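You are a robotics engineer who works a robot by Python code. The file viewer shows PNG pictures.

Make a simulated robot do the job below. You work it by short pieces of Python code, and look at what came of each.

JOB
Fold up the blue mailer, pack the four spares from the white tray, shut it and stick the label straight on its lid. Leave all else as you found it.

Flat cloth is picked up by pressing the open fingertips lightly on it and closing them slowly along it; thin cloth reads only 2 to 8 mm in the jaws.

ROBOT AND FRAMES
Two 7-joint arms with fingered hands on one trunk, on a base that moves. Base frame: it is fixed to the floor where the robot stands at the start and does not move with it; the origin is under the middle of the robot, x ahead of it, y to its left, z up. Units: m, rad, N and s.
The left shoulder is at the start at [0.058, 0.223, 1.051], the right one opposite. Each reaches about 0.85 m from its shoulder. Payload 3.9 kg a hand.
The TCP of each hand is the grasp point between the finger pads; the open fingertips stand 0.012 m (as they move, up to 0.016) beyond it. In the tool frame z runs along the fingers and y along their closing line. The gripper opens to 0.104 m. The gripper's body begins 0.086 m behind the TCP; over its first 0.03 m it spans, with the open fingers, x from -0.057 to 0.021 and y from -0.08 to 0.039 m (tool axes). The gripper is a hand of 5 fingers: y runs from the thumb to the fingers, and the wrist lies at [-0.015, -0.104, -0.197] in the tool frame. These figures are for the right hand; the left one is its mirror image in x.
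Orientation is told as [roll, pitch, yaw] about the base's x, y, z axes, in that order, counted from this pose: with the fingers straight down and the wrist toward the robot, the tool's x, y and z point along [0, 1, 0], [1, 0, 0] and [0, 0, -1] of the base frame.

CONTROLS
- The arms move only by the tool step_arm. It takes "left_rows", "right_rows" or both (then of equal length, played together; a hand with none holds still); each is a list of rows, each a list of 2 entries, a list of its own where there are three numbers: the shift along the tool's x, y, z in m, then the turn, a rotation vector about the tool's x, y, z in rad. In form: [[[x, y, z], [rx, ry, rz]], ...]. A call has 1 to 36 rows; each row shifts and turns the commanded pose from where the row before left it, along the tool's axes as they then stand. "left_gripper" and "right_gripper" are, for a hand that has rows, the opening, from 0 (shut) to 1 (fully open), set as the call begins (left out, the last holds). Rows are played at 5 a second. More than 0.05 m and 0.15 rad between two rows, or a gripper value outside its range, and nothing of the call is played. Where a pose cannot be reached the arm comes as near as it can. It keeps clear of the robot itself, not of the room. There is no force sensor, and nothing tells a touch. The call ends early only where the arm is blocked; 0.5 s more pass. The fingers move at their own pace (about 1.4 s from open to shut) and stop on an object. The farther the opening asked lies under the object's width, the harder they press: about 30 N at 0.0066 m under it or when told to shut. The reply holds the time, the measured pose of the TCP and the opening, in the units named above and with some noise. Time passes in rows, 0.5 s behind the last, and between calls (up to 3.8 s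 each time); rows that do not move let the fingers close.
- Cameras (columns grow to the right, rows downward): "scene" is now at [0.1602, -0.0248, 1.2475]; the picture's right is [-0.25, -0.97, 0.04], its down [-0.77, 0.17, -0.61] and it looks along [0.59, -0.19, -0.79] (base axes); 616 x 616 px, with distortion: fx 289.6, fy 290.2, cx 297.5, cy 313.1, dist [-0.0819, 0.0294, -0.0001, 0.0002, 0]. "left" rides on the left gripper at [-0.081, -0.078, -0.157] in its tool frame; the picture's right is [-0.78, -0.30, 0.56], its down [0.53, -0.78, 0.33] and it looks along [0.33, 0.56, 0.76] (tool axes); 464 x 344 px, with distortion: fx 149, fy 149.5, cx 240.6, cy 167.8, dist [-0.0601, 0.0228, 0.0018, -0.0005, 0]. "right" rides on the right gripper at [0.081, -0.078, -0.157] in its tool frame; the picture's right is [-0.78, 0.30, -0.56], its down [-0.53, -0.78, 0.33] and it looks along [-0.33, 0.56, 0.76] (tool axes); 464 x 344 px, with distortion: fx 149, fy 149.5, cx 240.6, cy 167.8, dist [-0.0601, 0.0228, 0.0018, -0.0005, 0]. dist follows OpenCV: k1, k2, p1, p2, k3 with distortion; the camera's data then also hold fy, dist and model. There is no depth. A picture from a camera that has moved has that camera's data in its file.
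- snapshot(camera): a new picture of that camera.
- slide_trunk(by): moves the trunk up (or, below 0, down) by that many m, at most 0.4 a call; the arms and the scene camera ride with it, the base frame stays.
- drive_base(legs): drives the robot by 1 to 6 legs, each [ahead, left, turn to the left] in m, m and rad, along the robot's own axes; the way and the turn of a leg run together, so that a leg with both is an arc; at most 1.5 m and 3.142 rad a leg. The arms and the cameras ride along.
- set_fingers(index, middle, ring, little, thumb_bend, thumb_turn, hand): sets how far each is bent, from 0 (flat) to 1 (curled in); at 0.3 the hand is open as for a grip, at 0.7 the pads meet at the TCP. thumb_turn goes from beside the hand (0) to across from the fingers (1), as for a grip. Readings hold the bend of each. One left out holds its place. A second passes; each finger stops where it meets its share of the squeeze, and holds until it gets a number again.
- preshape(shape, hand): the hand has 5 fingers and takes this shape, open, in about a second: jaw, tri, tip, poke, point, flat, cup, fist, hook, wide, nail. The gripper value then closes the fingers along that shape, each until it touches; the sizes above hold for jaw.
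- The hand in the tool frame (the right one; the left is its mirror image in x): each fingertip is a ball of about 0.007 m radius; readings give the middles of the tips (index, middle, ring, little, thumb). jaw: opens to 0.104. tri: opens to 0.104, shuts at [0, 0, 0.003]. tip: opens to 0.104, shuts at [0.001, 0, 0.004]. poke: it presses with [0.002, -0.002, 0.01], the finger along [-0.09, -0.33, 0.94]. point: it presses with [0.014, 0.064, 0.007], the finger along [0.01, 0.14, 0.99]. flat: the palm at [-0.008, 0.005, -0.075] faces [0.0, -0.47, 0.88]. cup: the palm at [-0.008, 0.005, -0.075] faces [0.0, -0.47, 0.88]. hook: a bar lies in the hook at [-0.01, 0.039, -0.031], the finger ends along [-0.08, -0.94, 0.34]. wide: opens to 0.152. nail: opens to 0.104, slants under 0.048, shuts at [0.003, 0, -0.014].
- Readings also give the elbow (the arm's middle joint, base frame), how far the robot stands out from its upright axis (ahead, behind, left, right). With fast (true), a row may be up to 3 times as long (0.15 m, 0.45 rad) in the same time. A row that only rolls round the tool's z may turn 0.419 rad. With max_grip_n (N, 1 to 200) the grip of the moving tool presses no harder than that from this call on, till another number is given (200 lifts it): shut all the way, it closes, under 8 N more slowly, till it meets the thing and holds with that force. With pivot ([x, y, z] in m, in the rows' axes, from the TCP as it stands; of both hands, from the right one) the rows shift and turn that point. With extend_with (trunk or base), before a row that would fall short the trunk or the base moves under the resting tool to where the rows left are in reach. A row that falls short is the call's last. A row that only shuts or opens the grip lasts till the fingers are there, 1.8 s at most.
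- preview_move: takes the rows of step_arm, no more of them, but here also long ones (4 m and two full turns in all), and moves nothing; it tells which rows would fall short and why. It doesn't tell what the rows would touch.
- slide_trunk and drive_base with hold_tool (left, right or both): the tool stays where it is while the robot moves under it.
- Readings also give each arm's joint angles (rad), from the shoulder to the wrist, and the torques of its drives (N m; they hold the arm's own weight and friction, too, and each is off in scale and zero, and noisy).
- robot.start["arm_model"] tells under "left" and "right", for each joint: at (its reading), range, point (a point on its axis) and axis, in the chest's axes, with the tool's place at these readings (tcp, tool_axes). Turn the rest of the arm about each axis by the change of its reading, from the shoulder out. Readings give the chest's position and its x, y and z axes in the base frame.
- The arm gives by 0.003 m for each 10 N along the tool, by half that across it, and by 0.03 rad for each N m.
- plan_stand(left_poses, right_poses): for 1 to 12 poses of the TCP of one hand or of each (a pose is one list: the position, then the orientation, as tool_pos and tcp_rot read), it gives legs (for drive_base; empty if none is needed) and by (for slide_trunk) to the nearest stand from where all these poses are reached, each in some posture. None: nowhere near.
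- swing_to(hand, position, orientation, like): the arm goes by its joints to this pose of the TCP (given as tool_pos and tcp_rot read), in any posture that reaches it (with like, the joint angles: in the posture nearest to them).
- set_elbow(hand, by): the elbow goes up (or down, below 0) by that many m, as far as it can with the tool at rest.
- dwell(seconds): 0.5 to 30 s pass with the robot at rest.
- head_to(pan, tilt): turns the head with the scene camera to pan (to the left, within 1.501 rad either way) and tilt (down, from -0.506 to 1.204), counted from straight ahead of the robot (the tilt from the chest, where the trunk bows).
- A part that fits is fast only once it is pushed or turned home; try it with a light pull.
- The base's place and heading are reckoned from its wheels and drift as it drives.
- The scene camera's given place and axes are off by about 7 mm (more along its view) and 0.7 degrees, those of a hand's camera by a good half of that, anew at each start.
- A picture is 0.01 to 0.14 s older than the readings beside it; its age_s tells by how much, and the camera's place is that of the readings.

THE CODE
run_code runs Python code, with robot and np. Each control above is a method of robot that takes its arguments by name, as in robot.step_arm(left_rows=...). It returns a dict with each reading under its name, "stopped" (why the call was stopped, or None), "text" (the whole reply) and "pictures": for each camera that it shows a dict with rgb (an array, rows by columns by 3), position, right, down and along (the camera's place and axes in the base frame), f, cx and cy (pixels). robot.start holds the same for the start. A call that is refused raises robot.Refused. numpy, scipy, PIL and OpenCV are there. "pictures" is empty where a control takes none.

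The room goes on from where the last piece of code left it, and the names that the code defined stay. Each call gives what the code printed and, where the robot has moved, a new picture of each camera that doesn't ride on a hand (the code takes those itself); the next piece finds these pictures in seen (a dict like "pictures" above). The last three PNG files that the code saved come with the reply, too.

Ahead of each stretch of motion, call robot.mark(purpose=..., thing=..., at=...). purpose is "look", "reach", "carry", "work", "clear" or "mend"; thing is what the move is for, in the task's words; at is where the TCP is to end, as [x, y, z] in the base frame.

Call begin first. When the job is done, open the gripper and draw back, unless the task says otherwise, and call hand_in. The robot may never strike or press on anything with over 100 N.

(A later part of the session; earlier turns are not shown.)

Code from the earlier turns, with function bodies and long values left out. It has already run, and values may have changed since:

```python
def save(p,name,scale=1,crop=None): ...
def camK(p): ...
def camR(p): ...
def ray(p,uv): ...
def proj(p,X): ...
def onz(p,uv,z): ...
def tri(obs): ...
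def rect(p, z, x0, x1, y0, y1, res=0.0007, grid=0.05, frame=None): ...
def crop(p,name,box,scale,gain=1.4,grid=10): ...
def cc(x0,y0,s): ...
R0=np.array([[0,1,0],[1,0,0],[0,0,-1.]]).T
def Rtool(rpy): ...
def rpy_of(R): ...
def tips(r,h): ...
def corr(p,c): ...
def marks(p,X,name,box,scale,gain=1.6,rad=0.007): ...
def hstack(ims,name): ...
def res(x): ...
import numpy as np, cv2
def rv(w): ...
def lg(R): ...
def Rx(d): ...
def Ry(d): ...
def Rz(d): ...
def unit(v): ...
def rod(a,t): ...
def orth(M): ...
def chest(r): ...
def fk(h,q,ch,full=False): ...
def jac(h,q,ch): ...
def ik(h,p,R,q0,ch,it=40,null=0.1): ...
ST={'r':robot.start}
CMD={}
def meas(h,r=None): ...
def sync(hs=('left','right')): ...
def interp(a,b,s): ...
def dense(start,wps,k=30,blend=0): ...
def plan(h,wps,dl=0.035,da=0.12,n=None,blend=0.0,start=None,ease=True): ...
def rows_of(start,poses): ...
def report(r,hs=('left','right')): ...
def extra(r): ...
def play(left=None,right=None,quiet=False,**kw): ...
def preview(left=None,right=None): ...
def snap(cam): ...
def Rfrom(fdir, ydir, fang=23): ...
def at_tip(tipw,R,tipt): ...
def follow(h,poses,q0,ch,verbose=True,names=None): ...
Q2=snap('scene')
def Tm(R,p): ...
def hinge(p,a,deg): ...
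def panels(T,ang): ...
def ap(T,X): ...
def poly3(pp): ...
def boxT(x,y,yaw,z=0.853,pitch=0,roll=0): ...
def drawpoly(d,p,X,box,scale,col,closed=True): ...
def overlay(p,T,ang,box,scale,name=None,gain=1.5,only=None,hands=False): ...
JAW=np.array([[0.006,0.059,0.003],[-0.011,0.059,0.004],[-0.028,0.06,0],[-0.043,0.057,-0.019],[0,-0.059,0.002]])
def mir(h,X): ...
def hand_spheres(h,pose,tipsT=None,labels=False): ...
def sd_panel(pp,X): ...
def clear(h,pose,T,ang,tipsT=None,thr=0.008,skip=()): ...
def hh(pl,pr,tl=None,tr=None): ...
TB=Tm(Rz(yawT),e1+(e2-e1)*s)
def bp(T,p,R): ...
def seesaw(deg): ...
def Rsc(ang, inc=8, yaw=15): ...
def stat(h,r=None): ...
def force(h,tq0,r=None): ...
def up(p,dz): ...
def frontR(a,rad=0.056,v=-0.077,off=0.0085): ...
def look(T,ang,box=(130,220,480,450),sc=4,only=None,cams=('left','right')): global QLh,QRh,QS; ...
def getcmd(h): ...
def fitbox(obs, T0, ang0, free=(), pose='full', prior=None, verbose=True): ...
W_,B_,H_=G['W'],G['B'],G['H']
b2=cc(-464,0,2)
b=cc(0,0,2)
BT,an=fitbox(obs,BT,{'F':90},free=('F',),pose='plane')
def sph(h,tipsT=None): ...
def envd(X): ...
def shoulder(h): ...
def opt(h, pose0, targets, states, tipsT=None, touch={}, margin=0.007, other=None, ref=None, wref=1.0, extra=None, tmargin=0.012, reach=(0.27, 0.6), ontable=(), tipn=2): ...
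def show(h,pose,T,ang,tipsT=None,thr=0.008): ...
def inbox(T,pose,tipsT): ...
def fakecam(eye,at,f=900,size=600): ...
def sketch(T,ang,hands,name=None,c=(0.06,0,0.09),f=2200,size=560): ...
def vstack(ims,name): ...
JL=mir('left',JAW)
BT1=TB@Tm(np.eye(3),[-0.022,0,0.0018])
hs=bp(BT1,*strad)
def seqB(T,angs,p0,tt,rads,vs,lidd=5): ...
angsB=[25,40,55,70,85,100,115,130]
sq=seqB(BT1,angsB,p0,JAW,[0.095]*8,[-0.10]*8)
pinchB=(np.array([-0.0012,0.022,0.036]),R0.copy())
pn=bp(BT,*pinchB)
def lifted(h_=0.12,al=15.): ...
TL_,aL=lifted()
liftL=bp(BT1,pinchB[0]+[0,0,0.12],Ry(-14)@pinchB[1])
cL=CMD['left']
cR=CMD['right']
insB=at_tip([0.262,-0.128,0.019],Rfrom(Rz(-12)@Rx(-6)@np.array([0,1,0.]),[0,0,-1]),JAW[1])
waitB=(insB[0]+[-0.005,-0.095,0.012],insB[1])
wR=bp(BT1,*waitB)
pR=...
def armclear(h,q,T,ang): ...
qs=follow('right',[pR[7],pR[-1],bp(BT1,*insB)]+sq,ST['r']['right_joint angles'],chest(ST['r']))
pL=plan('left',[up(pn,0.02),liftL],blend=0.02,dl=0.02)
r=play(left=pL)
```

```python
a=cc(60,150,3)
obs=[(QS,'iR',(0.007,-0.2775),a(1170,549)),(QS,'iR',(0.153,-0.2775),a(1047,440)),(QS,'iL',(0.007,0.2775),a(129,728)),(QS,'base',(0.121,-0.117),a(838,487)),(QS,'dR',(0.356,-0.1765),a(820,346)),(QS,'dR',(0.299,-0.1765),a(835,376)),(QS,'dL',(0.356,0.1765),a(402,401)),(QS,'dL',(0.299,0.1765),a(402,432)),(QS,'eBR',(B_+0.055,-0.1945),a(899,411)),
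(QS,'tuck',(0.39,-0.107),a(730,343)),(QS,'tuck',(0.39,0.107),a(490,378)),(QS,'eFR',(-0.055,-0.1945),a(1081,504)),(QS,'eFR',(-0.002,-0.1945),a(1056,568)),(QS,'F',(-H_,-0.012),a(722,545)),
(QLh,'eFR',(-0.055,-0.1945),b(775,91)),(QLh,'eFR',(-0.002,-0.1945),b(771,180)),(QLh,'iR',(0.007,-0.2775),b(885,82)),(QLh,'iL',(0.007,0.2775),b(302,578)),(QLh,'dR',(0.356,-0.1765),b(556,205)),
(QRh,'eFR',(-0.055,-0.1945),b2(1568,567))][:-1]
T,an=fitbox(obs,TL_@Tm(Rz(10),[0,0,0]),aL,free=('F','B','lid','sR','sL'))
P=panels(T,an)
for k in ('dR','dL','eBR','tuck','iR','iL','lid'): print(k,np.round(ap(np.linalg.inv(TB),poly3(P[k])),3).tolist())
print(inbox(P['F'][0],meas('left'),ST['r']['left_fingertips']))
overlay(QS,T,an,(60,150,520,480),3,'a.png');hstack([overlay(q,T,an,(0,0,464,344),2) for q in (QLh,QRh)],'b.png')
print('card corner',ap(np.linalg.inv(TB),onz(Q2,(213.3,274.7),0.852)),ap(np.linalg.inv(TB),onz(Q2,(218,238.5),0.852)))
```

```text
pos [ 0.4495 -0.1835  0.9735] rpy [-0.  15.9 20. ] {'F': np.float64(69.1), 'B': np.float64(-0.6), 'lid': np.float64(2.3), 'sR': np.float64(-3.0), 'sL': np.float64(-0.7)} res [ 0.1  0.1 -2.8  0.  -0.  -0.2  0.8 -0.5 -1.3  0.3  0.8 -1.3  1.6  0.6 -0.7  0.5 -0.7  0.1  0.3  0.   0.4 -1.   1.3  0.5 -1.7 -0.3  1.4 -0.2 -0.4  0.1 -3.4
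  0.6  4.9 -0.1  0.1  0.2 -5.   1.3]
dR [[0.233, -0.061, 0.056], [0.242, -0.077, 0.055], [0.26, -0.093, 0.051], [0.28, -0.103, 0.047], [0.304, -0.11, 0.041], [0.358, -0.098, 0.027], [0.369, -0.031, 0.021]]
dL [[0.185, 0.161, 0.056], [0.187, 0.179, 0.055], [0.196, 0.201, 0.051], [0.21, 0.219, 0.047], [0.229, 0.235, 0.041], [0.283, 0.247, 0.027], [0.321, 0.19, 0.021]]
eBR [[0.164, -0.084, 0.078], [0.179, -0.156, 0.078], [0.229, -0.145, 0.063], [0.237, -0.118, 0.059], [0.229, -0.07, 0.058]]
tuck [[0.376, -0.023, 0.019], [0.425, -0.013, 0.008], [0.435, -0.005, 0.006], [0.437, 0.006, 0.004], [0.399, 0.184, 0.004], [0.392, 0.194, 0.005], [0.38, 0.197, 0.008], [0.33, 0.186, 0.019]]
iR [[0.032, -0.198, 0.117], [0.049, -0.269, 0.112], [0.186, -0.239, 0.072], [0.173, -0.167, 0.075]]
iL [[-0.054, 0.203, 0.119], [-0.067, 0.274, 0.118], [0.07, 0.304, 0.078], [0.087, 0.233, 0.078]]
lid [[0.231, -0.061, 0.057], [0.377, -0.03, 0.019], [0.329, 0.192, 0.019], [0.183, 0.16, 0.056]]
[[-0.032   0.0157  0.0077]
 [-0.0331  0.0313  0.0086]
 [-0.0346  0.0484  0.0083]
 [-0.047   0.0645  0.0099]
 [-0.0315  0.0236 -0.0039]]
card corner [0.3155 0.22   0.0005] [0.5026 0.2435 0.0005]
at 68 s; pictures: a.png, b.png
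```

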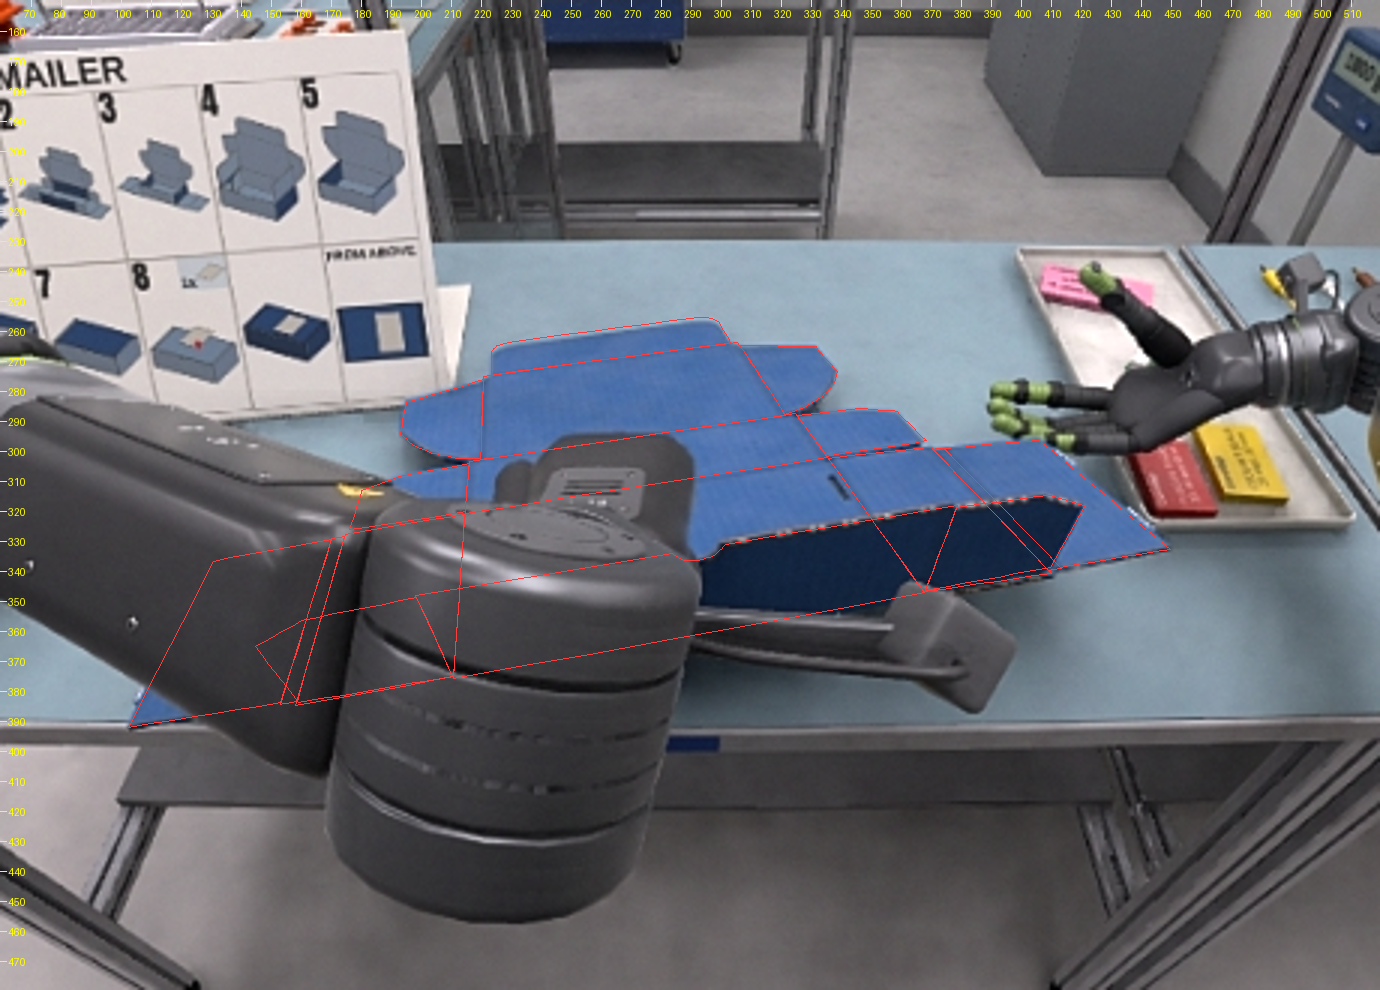

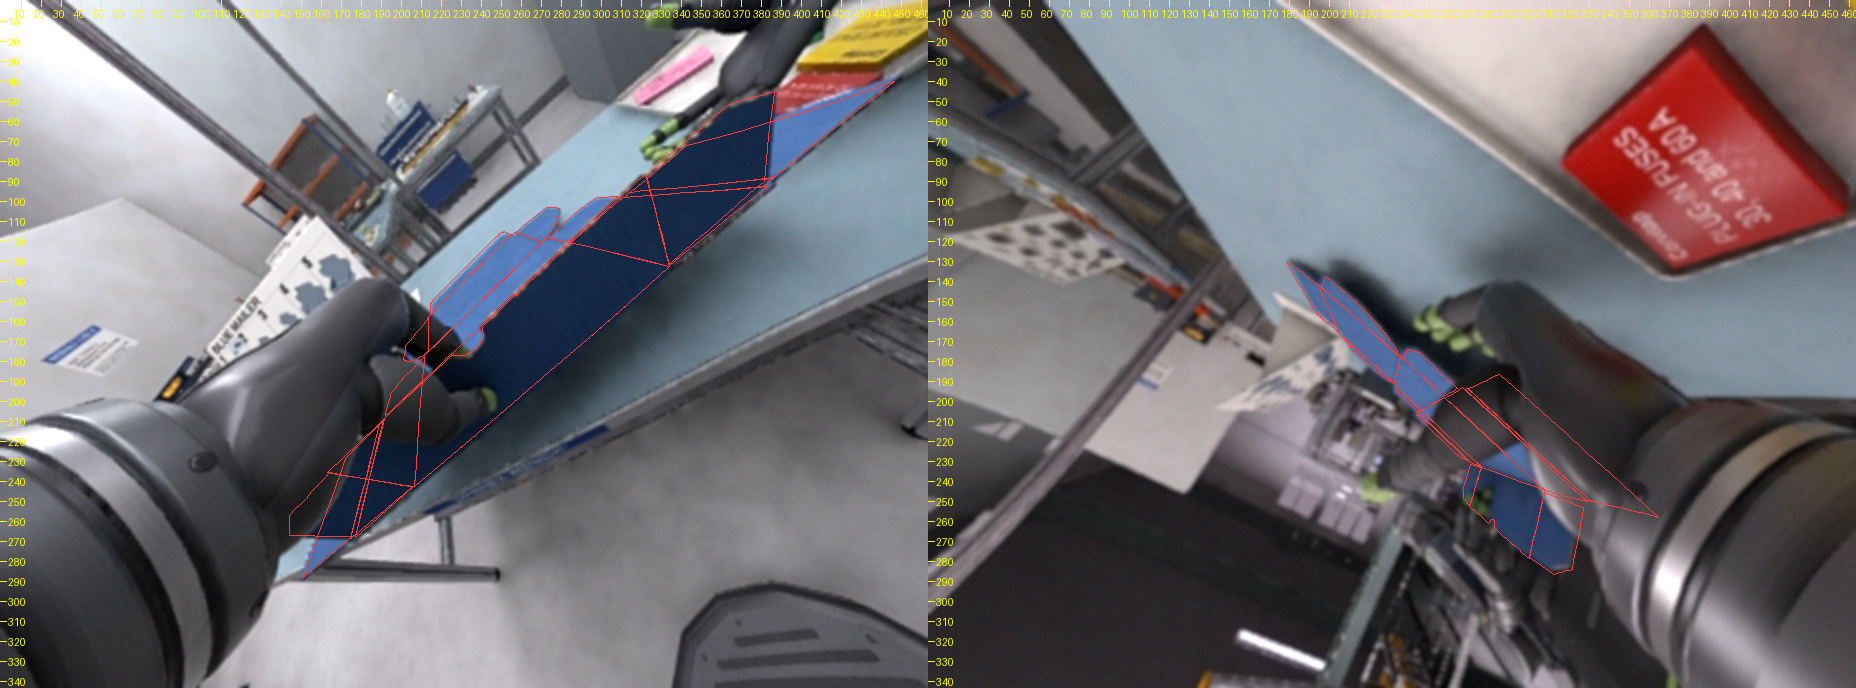

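```python
c=CMD['left']
liftL2=(c[0],Rz(-12.5)@c[1])
pL=plan('left',[liftL2],n=6)
pR=plan('right',[bp(BT1,waitB[0]+[0,0,-0.006],waitB[1])],n=6)
r=play(left=pL,right=pR); print(r['left_fingertips'])
TL2=Tm(Rz(-12.3),[0,0,0]);cpt=meas('left')[0];TL2=Tm(Rz(-12.3),cpt-Rz(-12.3)@cpt)@T;aL2=an
look(TL2,aL2,box=(60,150,520,480),sc=3)
```

```text
left pos [ 0.438  -0.1633  1.0097] err mm [-0.1  1.1  0.4] rot err [ 0.003 -0.004  0.003] w 0.0001 q [1.763, 0.48, -1.508, 2.449, 0.846, -1.71, 1.691]
right pos [ 0.7361 -0.3944  0.9315] err mm [-0.5 -0.5 -2.1] rot err [-0.001 -0.     0.002] w 0.1027 q [1.051, 0.494, -0.286, 0.607, 1.731, -1.609, 1.567]
[[-0.0073, 0.007, 0.0048], [0.0107, 0.0049, 0.0029], [0.0273, 0.0013, 0.0005], [0.0418, 0.0009, -0.0117], [-0.002, -0.0063, 0.0031]]
at 70 s; pictures: scene, a.png, b.png
```

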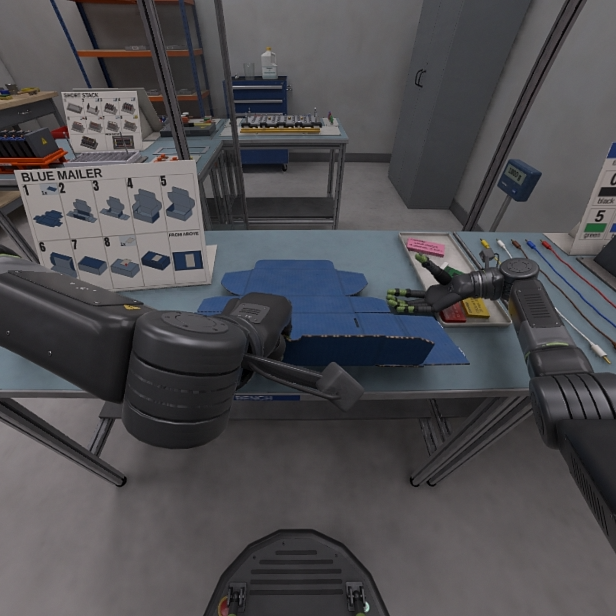

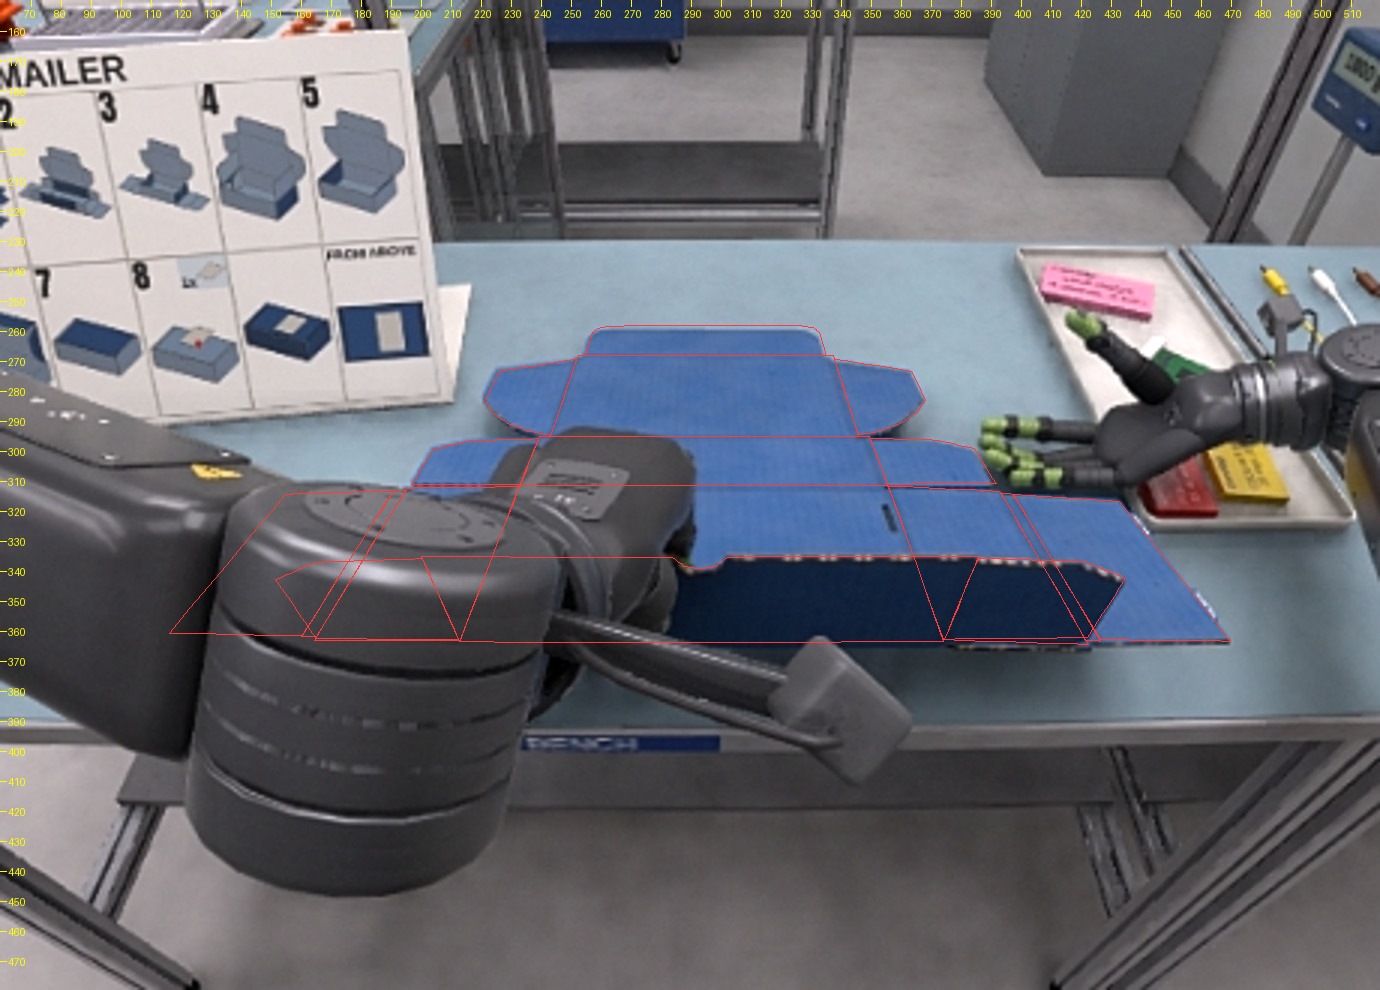

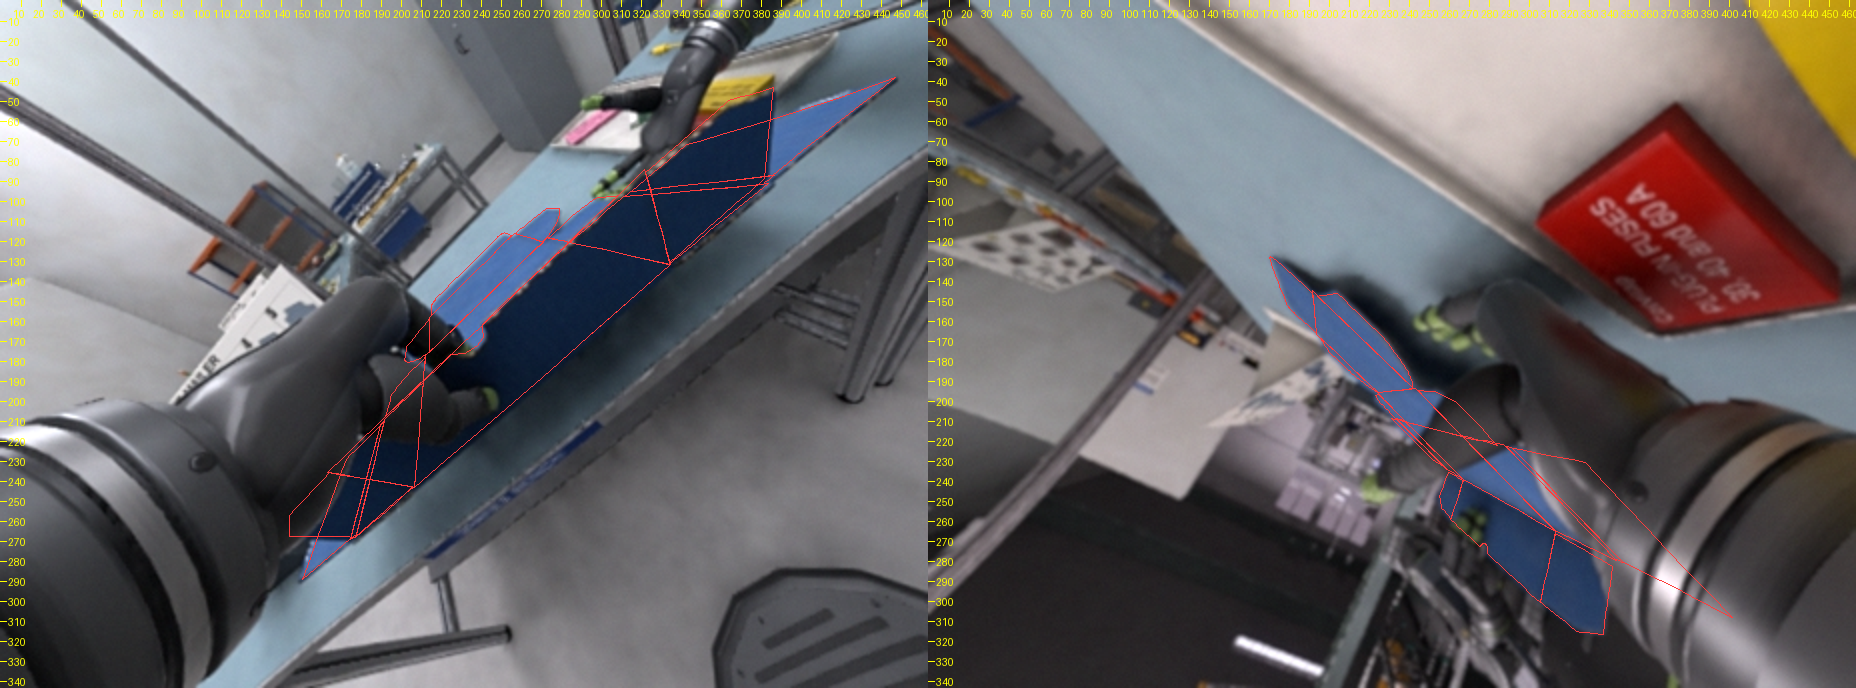

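```python
ins=bp(BT1,insB[0]+[0,0.006,0.002],insB[1])
print('ins',show('right',ins,TL2,aL2,thr=0.03))
pR=plan('right',[ins],n=5)
robot.mark(purpose="reach", thing="underside of the lid of the blue mailer", at=ins[0].tolist())
r=play(right=pR)
setL=bp(BT1,pinchB[0]+[-0.004,0,0.001],Rz(-12.3)@Ry(-7)@R0)
pL=plan('left',[setL],n=8); pR=plan('right',[sq[0]],n=8)
robot.mark(purpose="work", thing="set the blue mailer blank down with its lid on the right fingers", at=setL[0].tolist())
r=play(left=pL,right=pR)
look(BT1,{'F':90,'B':25},box=(60,150,520,480),sc=3)
```

```text
ins B:f2 30 lid:f0 16 eBR:palm 16 dR:f0 10 table:f3 11
right pos [ 0.7267 -0.2944  0.9312] err mm [-1.2 -1.3  1.6] rot err [-0.006 -0.001 -0.002] w 0.1029 q [0.937, 0.384, -0.305, 0.888, 1.674, -1.436, 1.759]
left pos [ 0.4336 -0.1642  0.8907] err mm [-0.6  0.7  0.4] rot err [0.003 0.002 0.001] w 0.0001 q [1.531, 0.476, -1.73, 2.375, 0.593, -1.609, 1.712]
right pos [ 0.6997 -0.3068  0.9423] err mm [-1.1  0.2 -0.4] rot err [-0.001  0.001 -0.   ] w 0.1027 q [0.77, 0.41, -0.197, 1.089, 1.73, -1.304, 1.26]
at 73 s; pictures: scene, a.png, b.png
```

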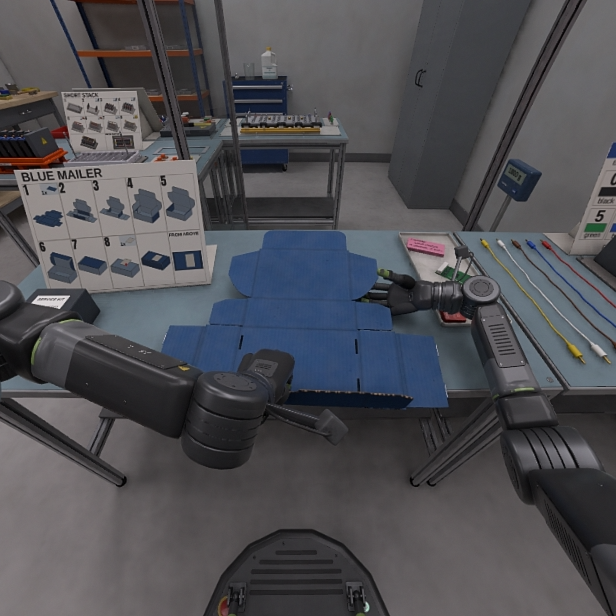

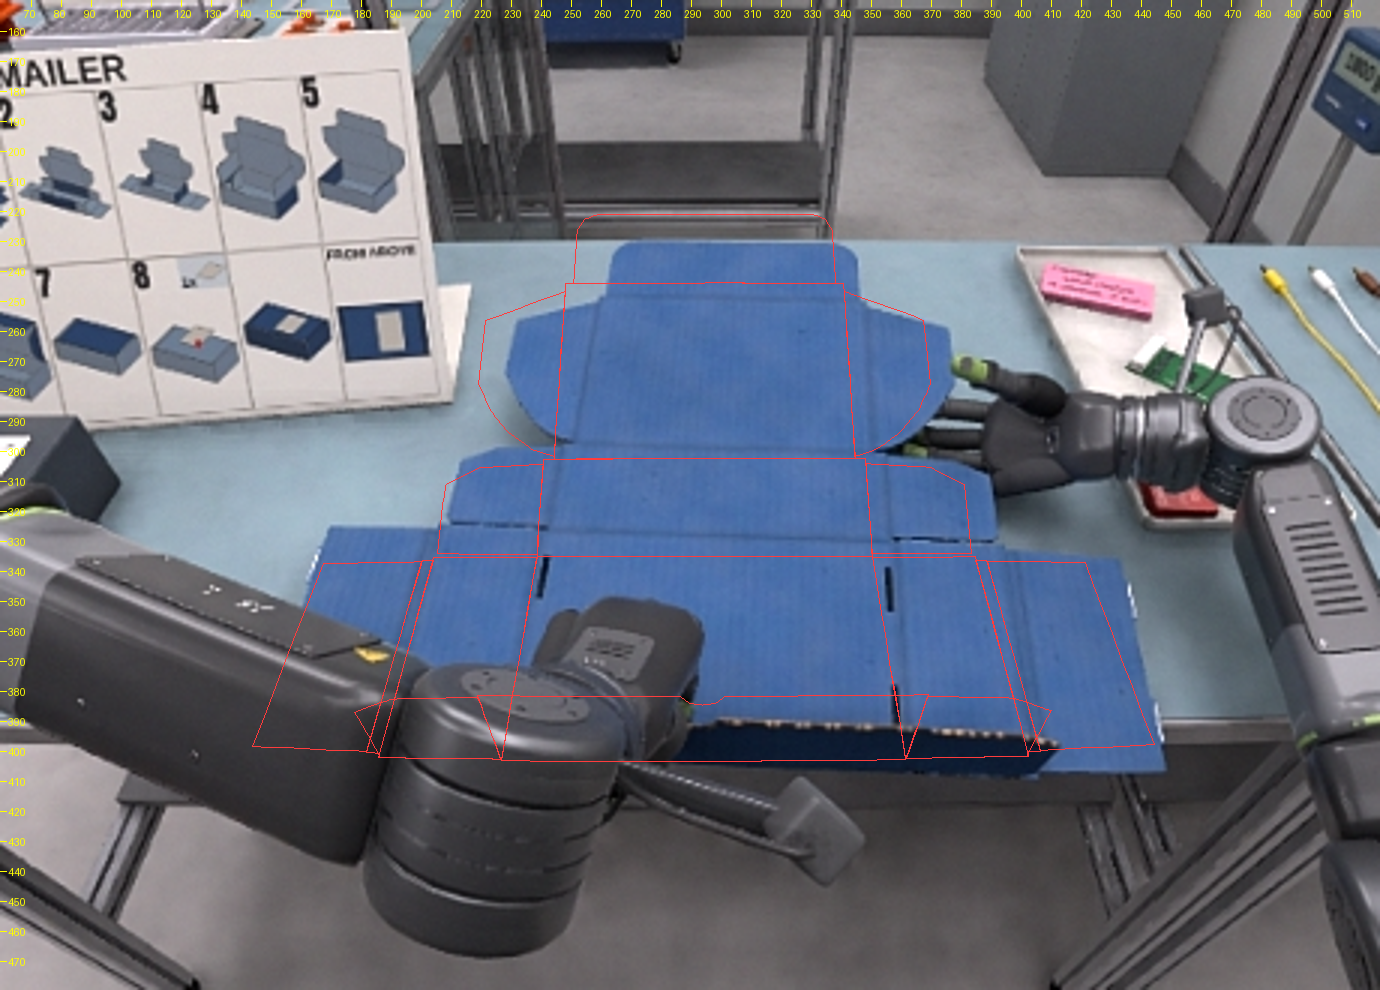

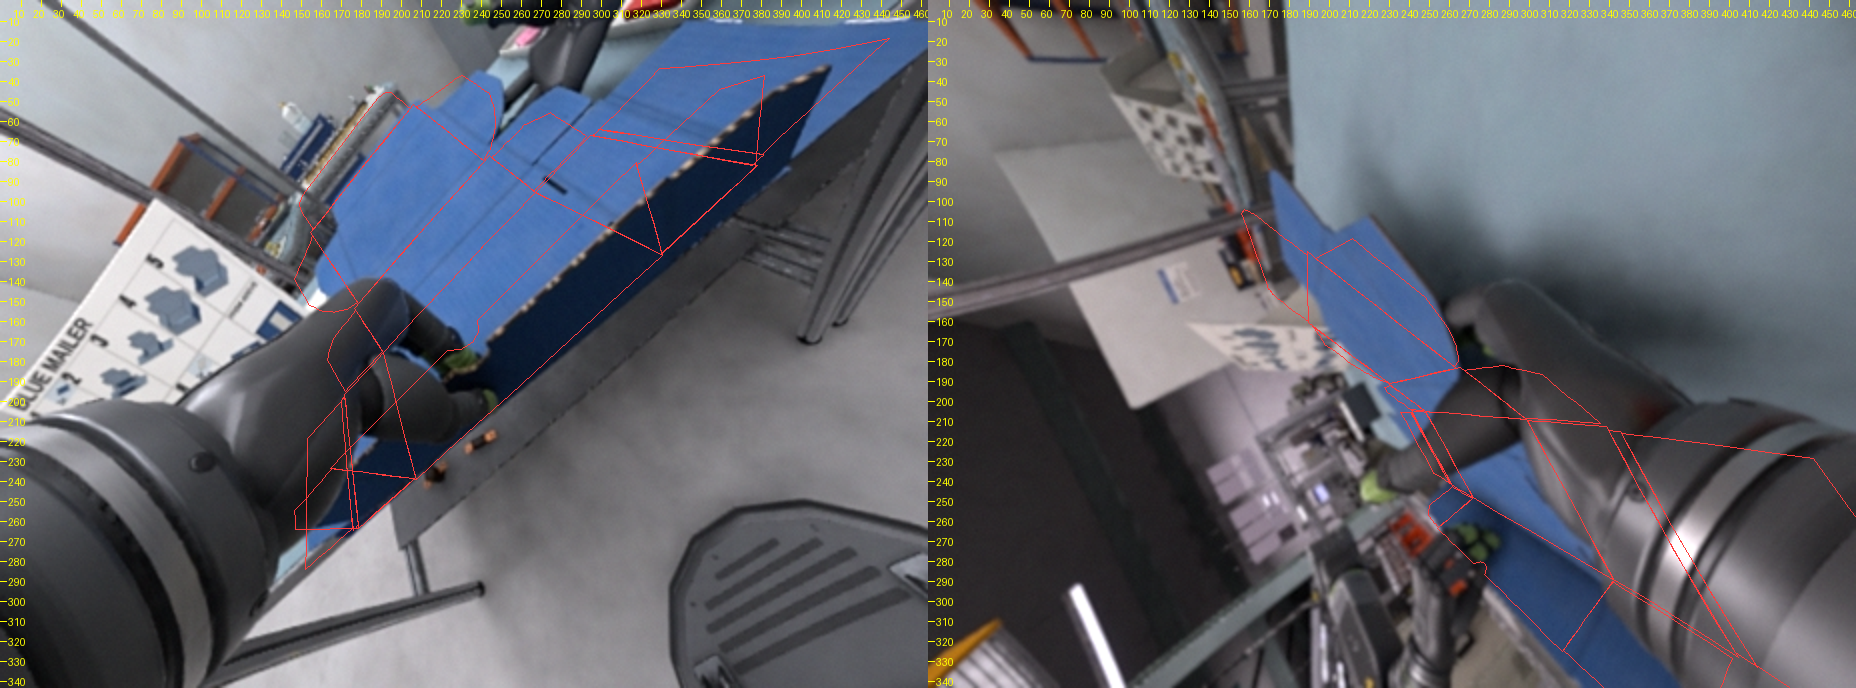

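```python
a=cc(60,150,3)
obs=[(QS,'iR',(0.007,-0.2775),a(1165,771)),(QS,'iR',(0.153,-0.2775),a(1120,560)),(QS,'iL',(0.153,0.2775),a(328,528)),(QS,'base',(0.121,-0.117),a(888,589)),(QS,'base',(0.121,0.117),a(543,576)),(QS,'dR',(0.356,-0.1765),a(949,327)),(QS,'dL',(0.356,0.1765),a(517,320)),(QS,'dL',(0.299,0.1765),a(505,372)),(QS,'eBR',(B_+0.055,-0.1945),a(985,470)),(QS,'eBL',(B_+0.055,0.1945),a(459,461)),
(QS,'tuck',(0.39,-0.107),a(859,298)),(QS,'tuck',(0.39,0.107),a(607,295)),(QS,'eFR',(-0.055,-0.1945),a(1059,746)),(QS,'F',(-H_,-0.012),a(718,720)),
(QLh,'eFR',(-0.055,-0.1945),b(831,66)),(QLh,'eFR',(-0.002,-0.1945),b(787,165)),(QLh,'base',(0.121,-0.117),b(555,184)),(QLh,'eBR',(B_+0.055,-0.1945),b(566,88)),(QRh,'dR',(0.356,-0.1765),b2(1368,216))]
T,an=fitbox(obs,BT1@Tm(Ry(-8),[0,0,0]),{'F':90,'B':0,'lid':0},free=('F','B','lid','sR','sL','dR'))
print(np.linalg.inv(TB)@T)
P=panels(T,an)
print(inbox(P['lid'][0],meas('right'),ST['r']['right_fingertips']))
for yw in (0,-6,-12):
    st_=at_tip([0.060,0.028,0.0068],Rz(yw)@Ry(-6.5)@R0,JL[1]);h_=bp(BT1,*st_)
    print(yw,np.round(inbox(BT1,h_,JL),4).tolist(),show('left',h_,BT1,{'F':90,'B':131,'lid':10},thr=0.02))
overlay(QS,T,an,(60,150,520,480),3,'a.png')
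```

```text
pos [ 0.4404 -0.1856  0.8557] rpy [-0.6 -9.8  4.3] {'F': np.float64(88.9), 'B': np.float64(1.0), 'lid': np.float64(2.1), 'sR': np.float64(-1.2), 'sL': np.float64(0.0), 'dR': np.float64(4.4)} res [ 0.2 -0.2 -0.6 -0.1  0.7 -0.5  0.5  0.4 -0.3  0.  -0.4  0.4  0.4  0.2  0.1  0.6  1.4  2.9  0.7 -0.2  0.3  0.3 -0.4 -0.8  0.6  0.5  1.1  0.8 -0.5 -1.  -2.5
  0.6 -0.5  0.1 -4.1 -0.7  0.5  2.9]
[[ 0.9836  0.063  -0.1688 -0.0238]
 [-0.0602  0.998   0.0214  0.0006]
 [ 0.1698 -0.0109  0.9854  0.0042]
 [ 0.      0.      0.      1.    ]]
[[ 0.2879 -0.1214 -0.0089]
 [ 0.2734 -0.1175 -0.0154]
 [ 0.2574 -0.1191 -0.0231]
 [ 0.2424 -0.1359 -0.0317]
 [ 0.2421 -0.1559  0.0919]]
0 [[0.0599, 0.011, 0.0078], [0.06, 0.028, 0.0068], [0.0605, 0.045, 0.0109], [0.0554, 0.06, 0.0294], [-0.0575, 0.017, -0.0046]] base:f1 -0 F:palm 2 tuck:wrist 8 table:f1 2
-6 [[0.0581, 0.0111, 0.0078], [0.06, 0.028, 0.0068], [0.0623, 0.0449, 0.0109], [0.0588, 0.0603, 0.0294], [-0.058, 0.0293, -0.0046]] base:f1 -0 F:palm 2 tuck:wrist 6 table:f1 2
-12 [[0.0564, 0.0114, 0.0078], [0.06, 0.028, 0.0068], [0.0641, 0.0445, 0.0109], [0.0622, 0.0603, 0.0294], [-0.0572, 0.0417, -0.0046]] base:f1 -0 F:palm 2 lid:palm 19 tuck:wrist 3 table:f1 2
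at 73 s; pictures: a.png
```

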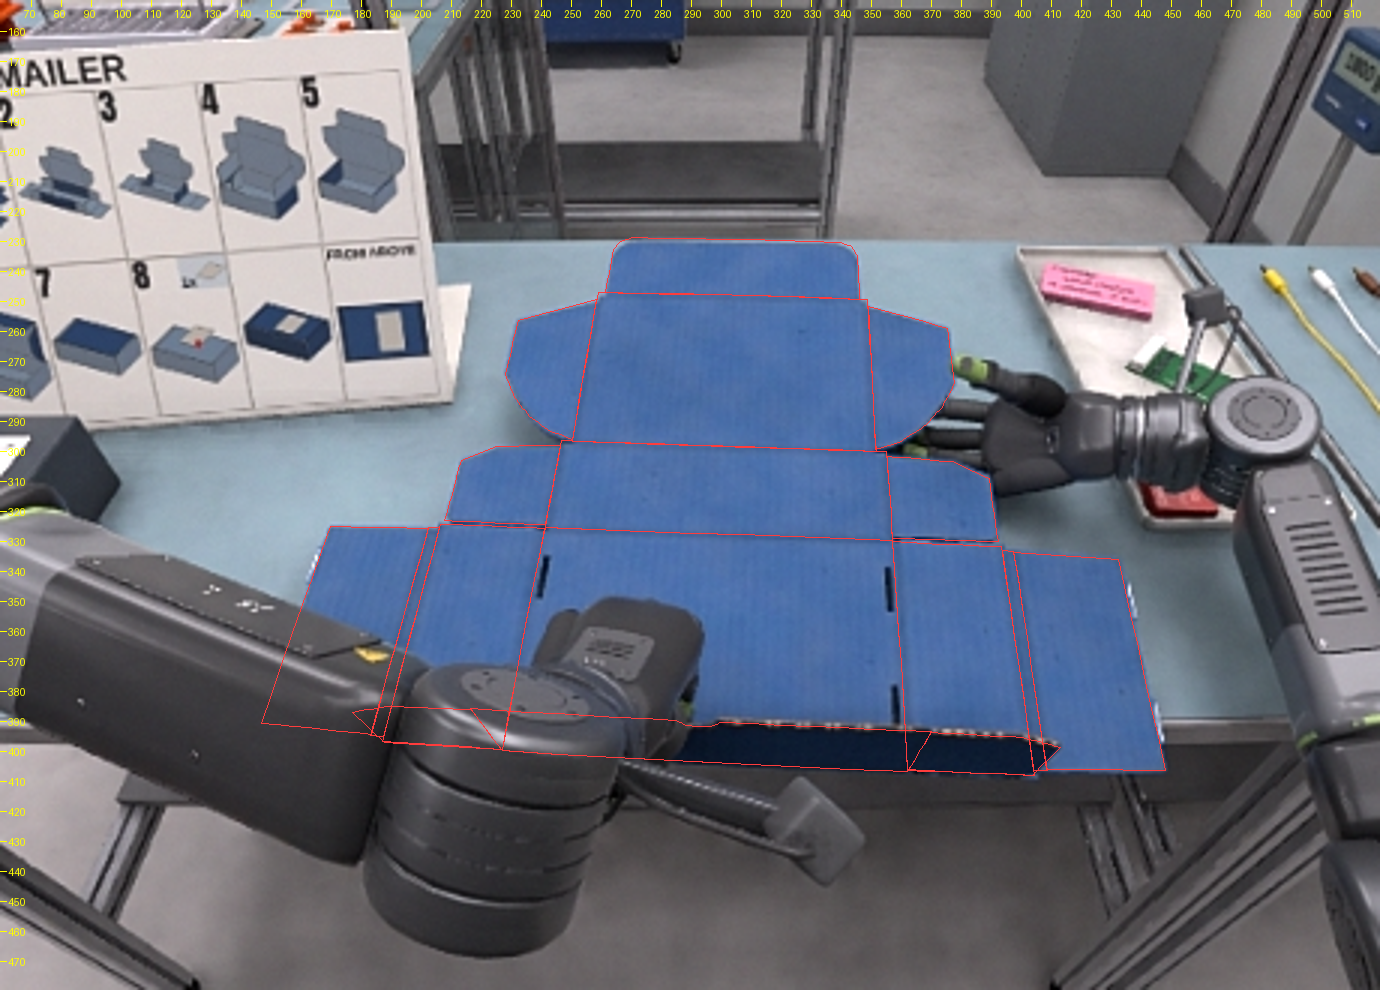

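```python
c=CMD['left']
r=play(left=plan('left',[(c[0],Rz(5.5)@c[1])],n=3))
BT1=TB@Tm(np.eye(3),[-0.0245,0,0.0018])
strad=at_tip([0.058,0.028,0.0068],Rz(-6)@Ry(-6)@R0,JL[1]);hs=bp(BT1,*strad)
robot.mark(purpose="work", thing="press the base panel of the blue mailer flat", at=hs[0].tolist())
c=CMD['left']
r=play(left=[c],left_gripper=1.0,max_grip_n=200)
print(r['left_fingertips'])
pL=plan('left',[up(hs,0.02),up(hs,-0.004)],n=6)
r=play(left=pL); stat('left');stat('right')
look(BT1,{'F':90,'B':25},box=(60,150,520,480),sc=3)
```

```text
left pos [ 0.4335 -0.1654  0.8904] err mm [-0.7 -0.5  0.1] rot err [ 0.001  0.    -0.001] w 0.0001 q [1.513, 0.431, -1.712, 2.361, 0.606, -1.705, 1.791]
left pos [ 0.4341 -0.1644  0.891 ] err mm [-0.1  0.5  0.7] rot err [0.001 0.    0.001] w 0.0978 q [1.515, 0.431, -1.712, 2.361, 0.606, -1.705, 1.791]
[[-0.0062, 0.057, 0.0038], [0.0109, 0.0584, 0.0041], [0.0267, 0.0602, -0.0011], [0.0426, 0.0571, -0.0189], [-0.0001, -0.0601, 0.0015]]
left pos [ 0.436  -0.1632  0.8601] err mm [1.2 0.4 6.2] rot err [ 0.003 -0.023  0.003] w 0.0972 q [1.459, 0.426, -1.787, 2.323, 0.499, -1.681, 1.822]
left err [1.2 0.4 6.2] tips z [0.8566 0.8576 0.8619 0.8792 0.8439] bend [0.3, 0.3, 0.3, 0.31, 0.35, 0.97] tq [7.82, 0.46, 2.97, 0.4, 0.43, -0.04, 0.06]
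right err [-1.6  0.2 -0.8] tips z [0.8905 0.8842 0.8732 0.8616 0.9824] bend [0.28, 0.3, 0.3, 0.3, 0.3, 0.97] tq [18.35, 3.52, 3.78, 6.8, 1.47, 0.45, -0.06]
at 82 s; pictures: scene, a.png, b.png
```

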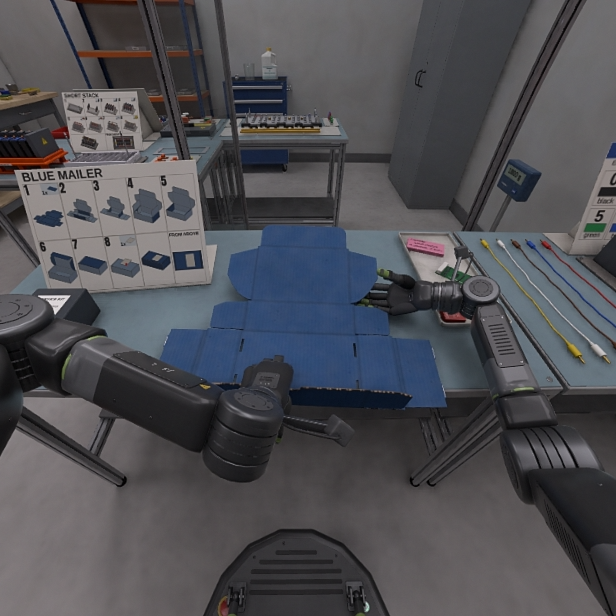

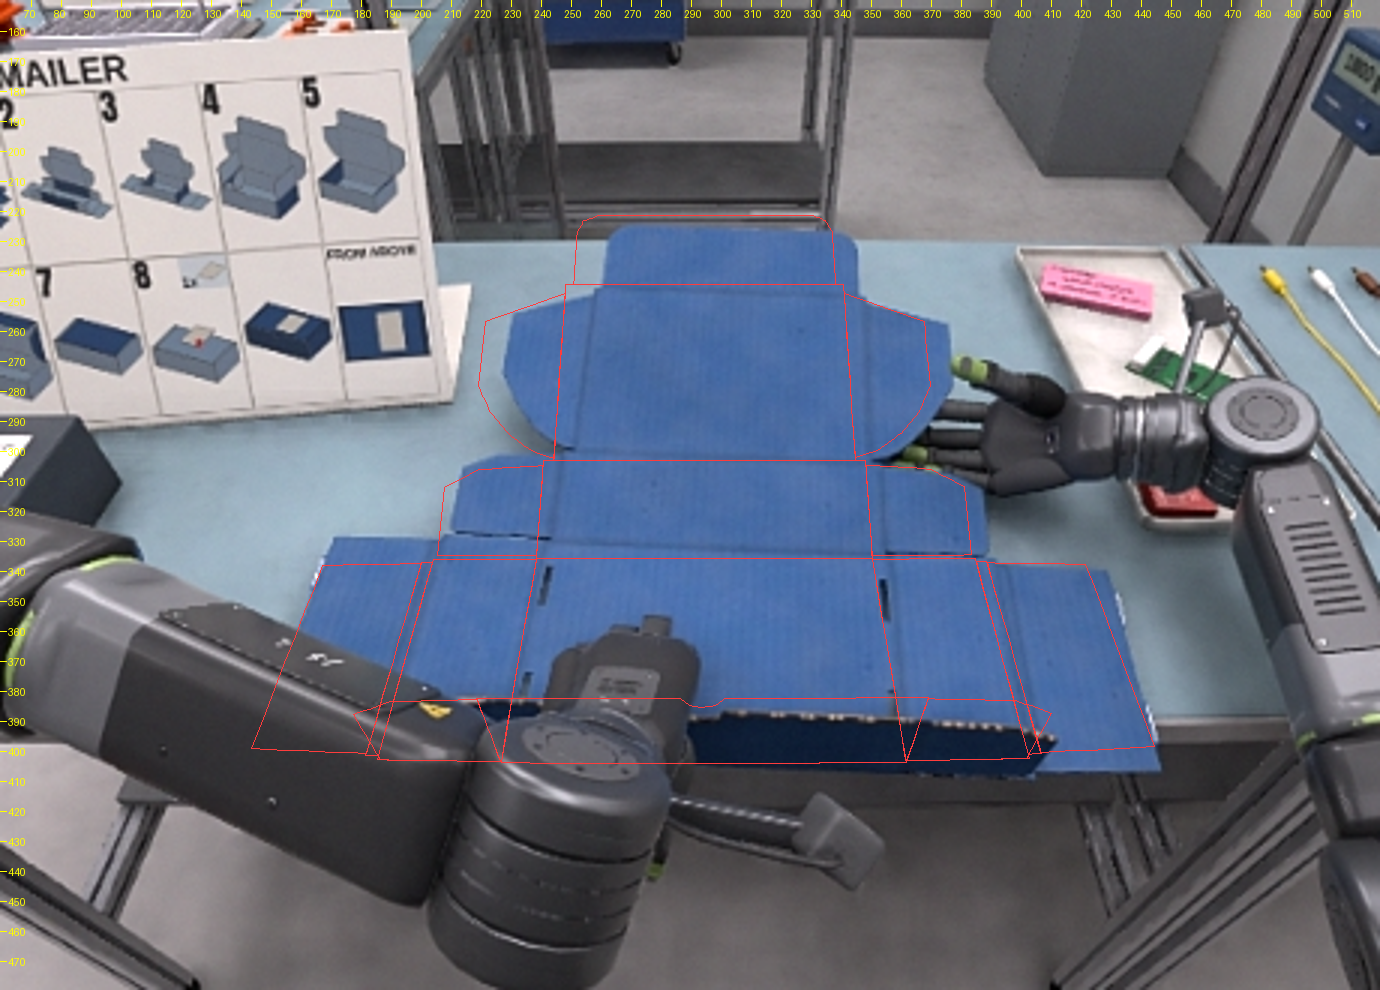

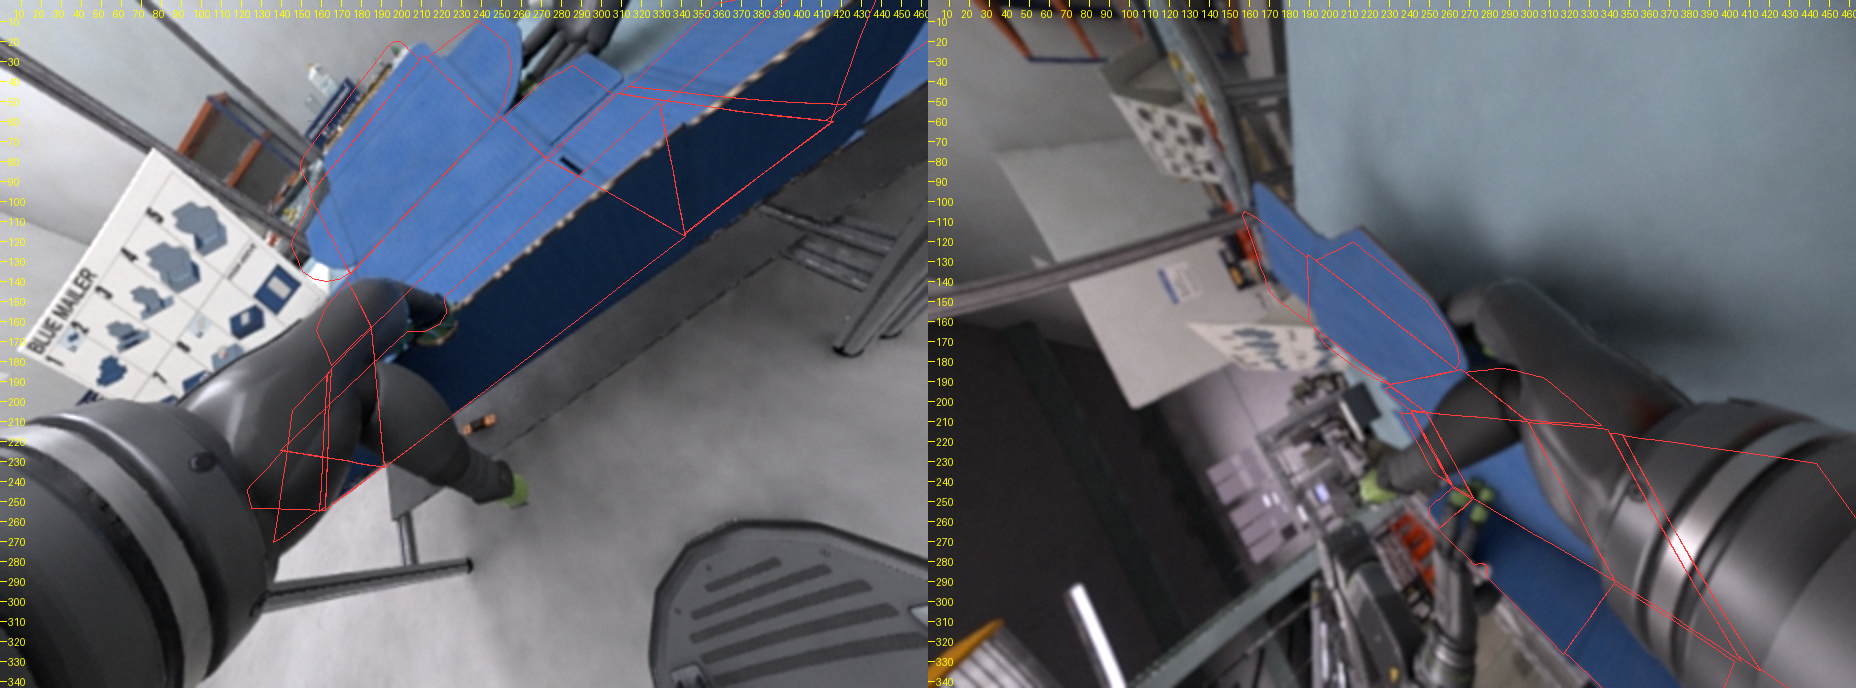

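```python
obs=[(QS,'iR',(0.007,-0.2775),a(1160,770)),(QS,'iR',(0.153,-0.2775),a(1106,571)),(QS,'iL',(0.153,0.2775),a(332,537)),(QS,'base',(0.121,-0.117),a(885,600)),(QS,'base',(0.121,0.117),a(545,585)),(QS,'dR',(0.356,-0.1765),a(948,324)),(QS,'dL',(0.356,0.1765),a(513,310)),(QS,'dL',(0.299,0.1765),a(503,368)),(QS,'eBR',(B_+0.055,-0.1945),a(980,485)),(QS,'eBL',(B_+0.055,0.1945),a(462,470)),
(QS,'tuck',(0.39,-0.107),a(857,293)),(QS,'tuck',(0.39,0.107),a(601,287)),(QS,'eFR',(-0.055,-0.1945),a(1056,739)),(QS,'F',(-H_,-0.012),a(722,713)),
(QLh,'eFR',(-0.002,-0.1945),b(860,130)),(QLh,'base',(0.121,-0.117),b(571,165)),(QLh,'eBR',(B_+0.055,-0.1945),b(583,55)),(QRh,'dR',(0.356,-0.1765),b2(1360,227))]
T,an=fitbox(obs,T,an,free=('F','B','lid','sR','sL','dR'))
print(np.linalg.inv(TB)@T, inbox(T,meas('left'),ST['r']['left_fingertips']),show('left',meas('left'),T,an,ST['r']['left_fingertips']))
yw=np.degrees(np.arctan2(T[1,0],T[0,0]));BT=boxT(T[0,3],T[1,3],yw,0.8533)
def reb(p,Ta,Tb): M=Tb@np.linalg.inv(Ta);return ap(M,p[0]),M[:3,:3]@p[1]
BTs=TB@Tm(np.eye(3),[-0.022,0,0.0018])
sq2=[reb(p,BTs,BT) for p in sq]
for th,p in zip(angsB,sq2): print(th,np.linalg.norm(p[0]+p[1]@[-0.015,-0.104,-0.197]-shoulder('right')),np.round(p[0]-sq[angsB.index(th)][0],3))
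```

```text
pos [ 0.441  -0.1862  0.8524] rpy [ 0.4 -4.8  4.8] {'F': np.float64(88.4), 'B': np.float64(12.0), 'lid': np.float64(3.6), 'sR': np.float64(-0.5), 'sL': np.float64(0.6), 'dR': np.float64(6.8)} res [-0.  -0.3 -0.2  0.1  0.5 -0.2 -0.1 -0.  -0.3  0.  -0.5  0.4 -0.2  1.7 -0.3  2.2  0.6  1.5 -0.2 -0.5  0.4 -0.  -0.1 -1.   0.4  0.2  1.2 -0.1 -3.  -0.3 -0.4
 -0.9  1.4 -1.9  1.   2.3]
[[ 0.9951  0.0512 -0.0841 -0.0233]
 [-0.0516  0.9987 -0.0029 -0.0001]
 [ 0.0839  0.0072  0.9965  0.0009]
 [ 0.      0.      0.      1.    ]] [[ 0.0543  0.0144  0.0066]
 [ 0.058   0.0312  0.0071]
 [ 0.0589  0.0471  0.0113]
 [ 0.0559  0.0634  0.0288]
 [-0.0623  0.0263  0.0036]] base:f0 -0 F:palm 7 table:f0 5
25 0.5475543304969153 [-0.008 -0.013 -0.   ]
40 0.5474997089120524 [-0.008 -0.012 -0.   ]
55 0.547753069585566 [-0.007 -0.01  -0.   ]
70 0.5471790043362006 [-0.007 -0.009 -0.   ]
85 0.5471580698193322 [-0.007 -0.008 -0.   ]
100 0.547165299282597 [-0.008 -0.007 -0.   ]
115 0.5471919127022914 [-0.008 -0.006 -0.   ]
130 0.5441056774909315 [-0.008 -0.005 -0.   ]
at 82 s; pictures: none, as the robot has not moved
```

```python
strad=at_tip([0.060,0.031,0.0068],Rz(-3)@Ry(-3.5)@R0,JL[1]);hs=bp(BT,*strad)
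pL=plan('left',[up(hs,-0.010)],n=3)
pR=plan('right',[sq2[1],sq2[2]],n=7)
robot.mark(purpose="work", thing="fold up the back wall of the blue mailer", at=sq2[-1][0].tolist())
r=play(left=pL,right=pR); stat('left');stat('right')
look(BT,{'F':90,'B':55,'lid':5},box=(60,150,520,480),sc=3)
```

```text
left pos [ 0.4398 -0.1628  0.8579] err mm [0.3 0.4 7.4] rot err [-0.001 -0.04   0.005] w 0.0975 q [1.461, 0.431, -1.768, 2.297, 0.539, -1.653, 1.798]
right pos [ 0.6333 -0.3074  0.9587] err mm [ 0.8 -1.   1.1] rot err [-0.004 -0.002 -0.004] w 0.1038 q [0.682, 0.387, -0.11, 1.189, 1.84, -1.426, 0.757]
left err [0.3 0.4 7.4] tips z [0.8529 0.8527 0.858  0.8754 0.8433] bend [0.3, 0.3, 0.3, 0.31, 0.35, 0.97] tq [6.65, 1.85, 1.58, -1.99, 0.74, 0.23, -0.04]
right err [ 0.8 -1.   1.1] tips z [0.9301 0.9173 0.901  0.8852 0.9786] bend [0.29, 0.3, 0.3, 0.3, 0.3, 0.97] tq [16.34, 2.01, 2.2, 6.56, 1.68, -0.51, -0.13]
at 84 s; pictures: scene, a.png, b.png
```

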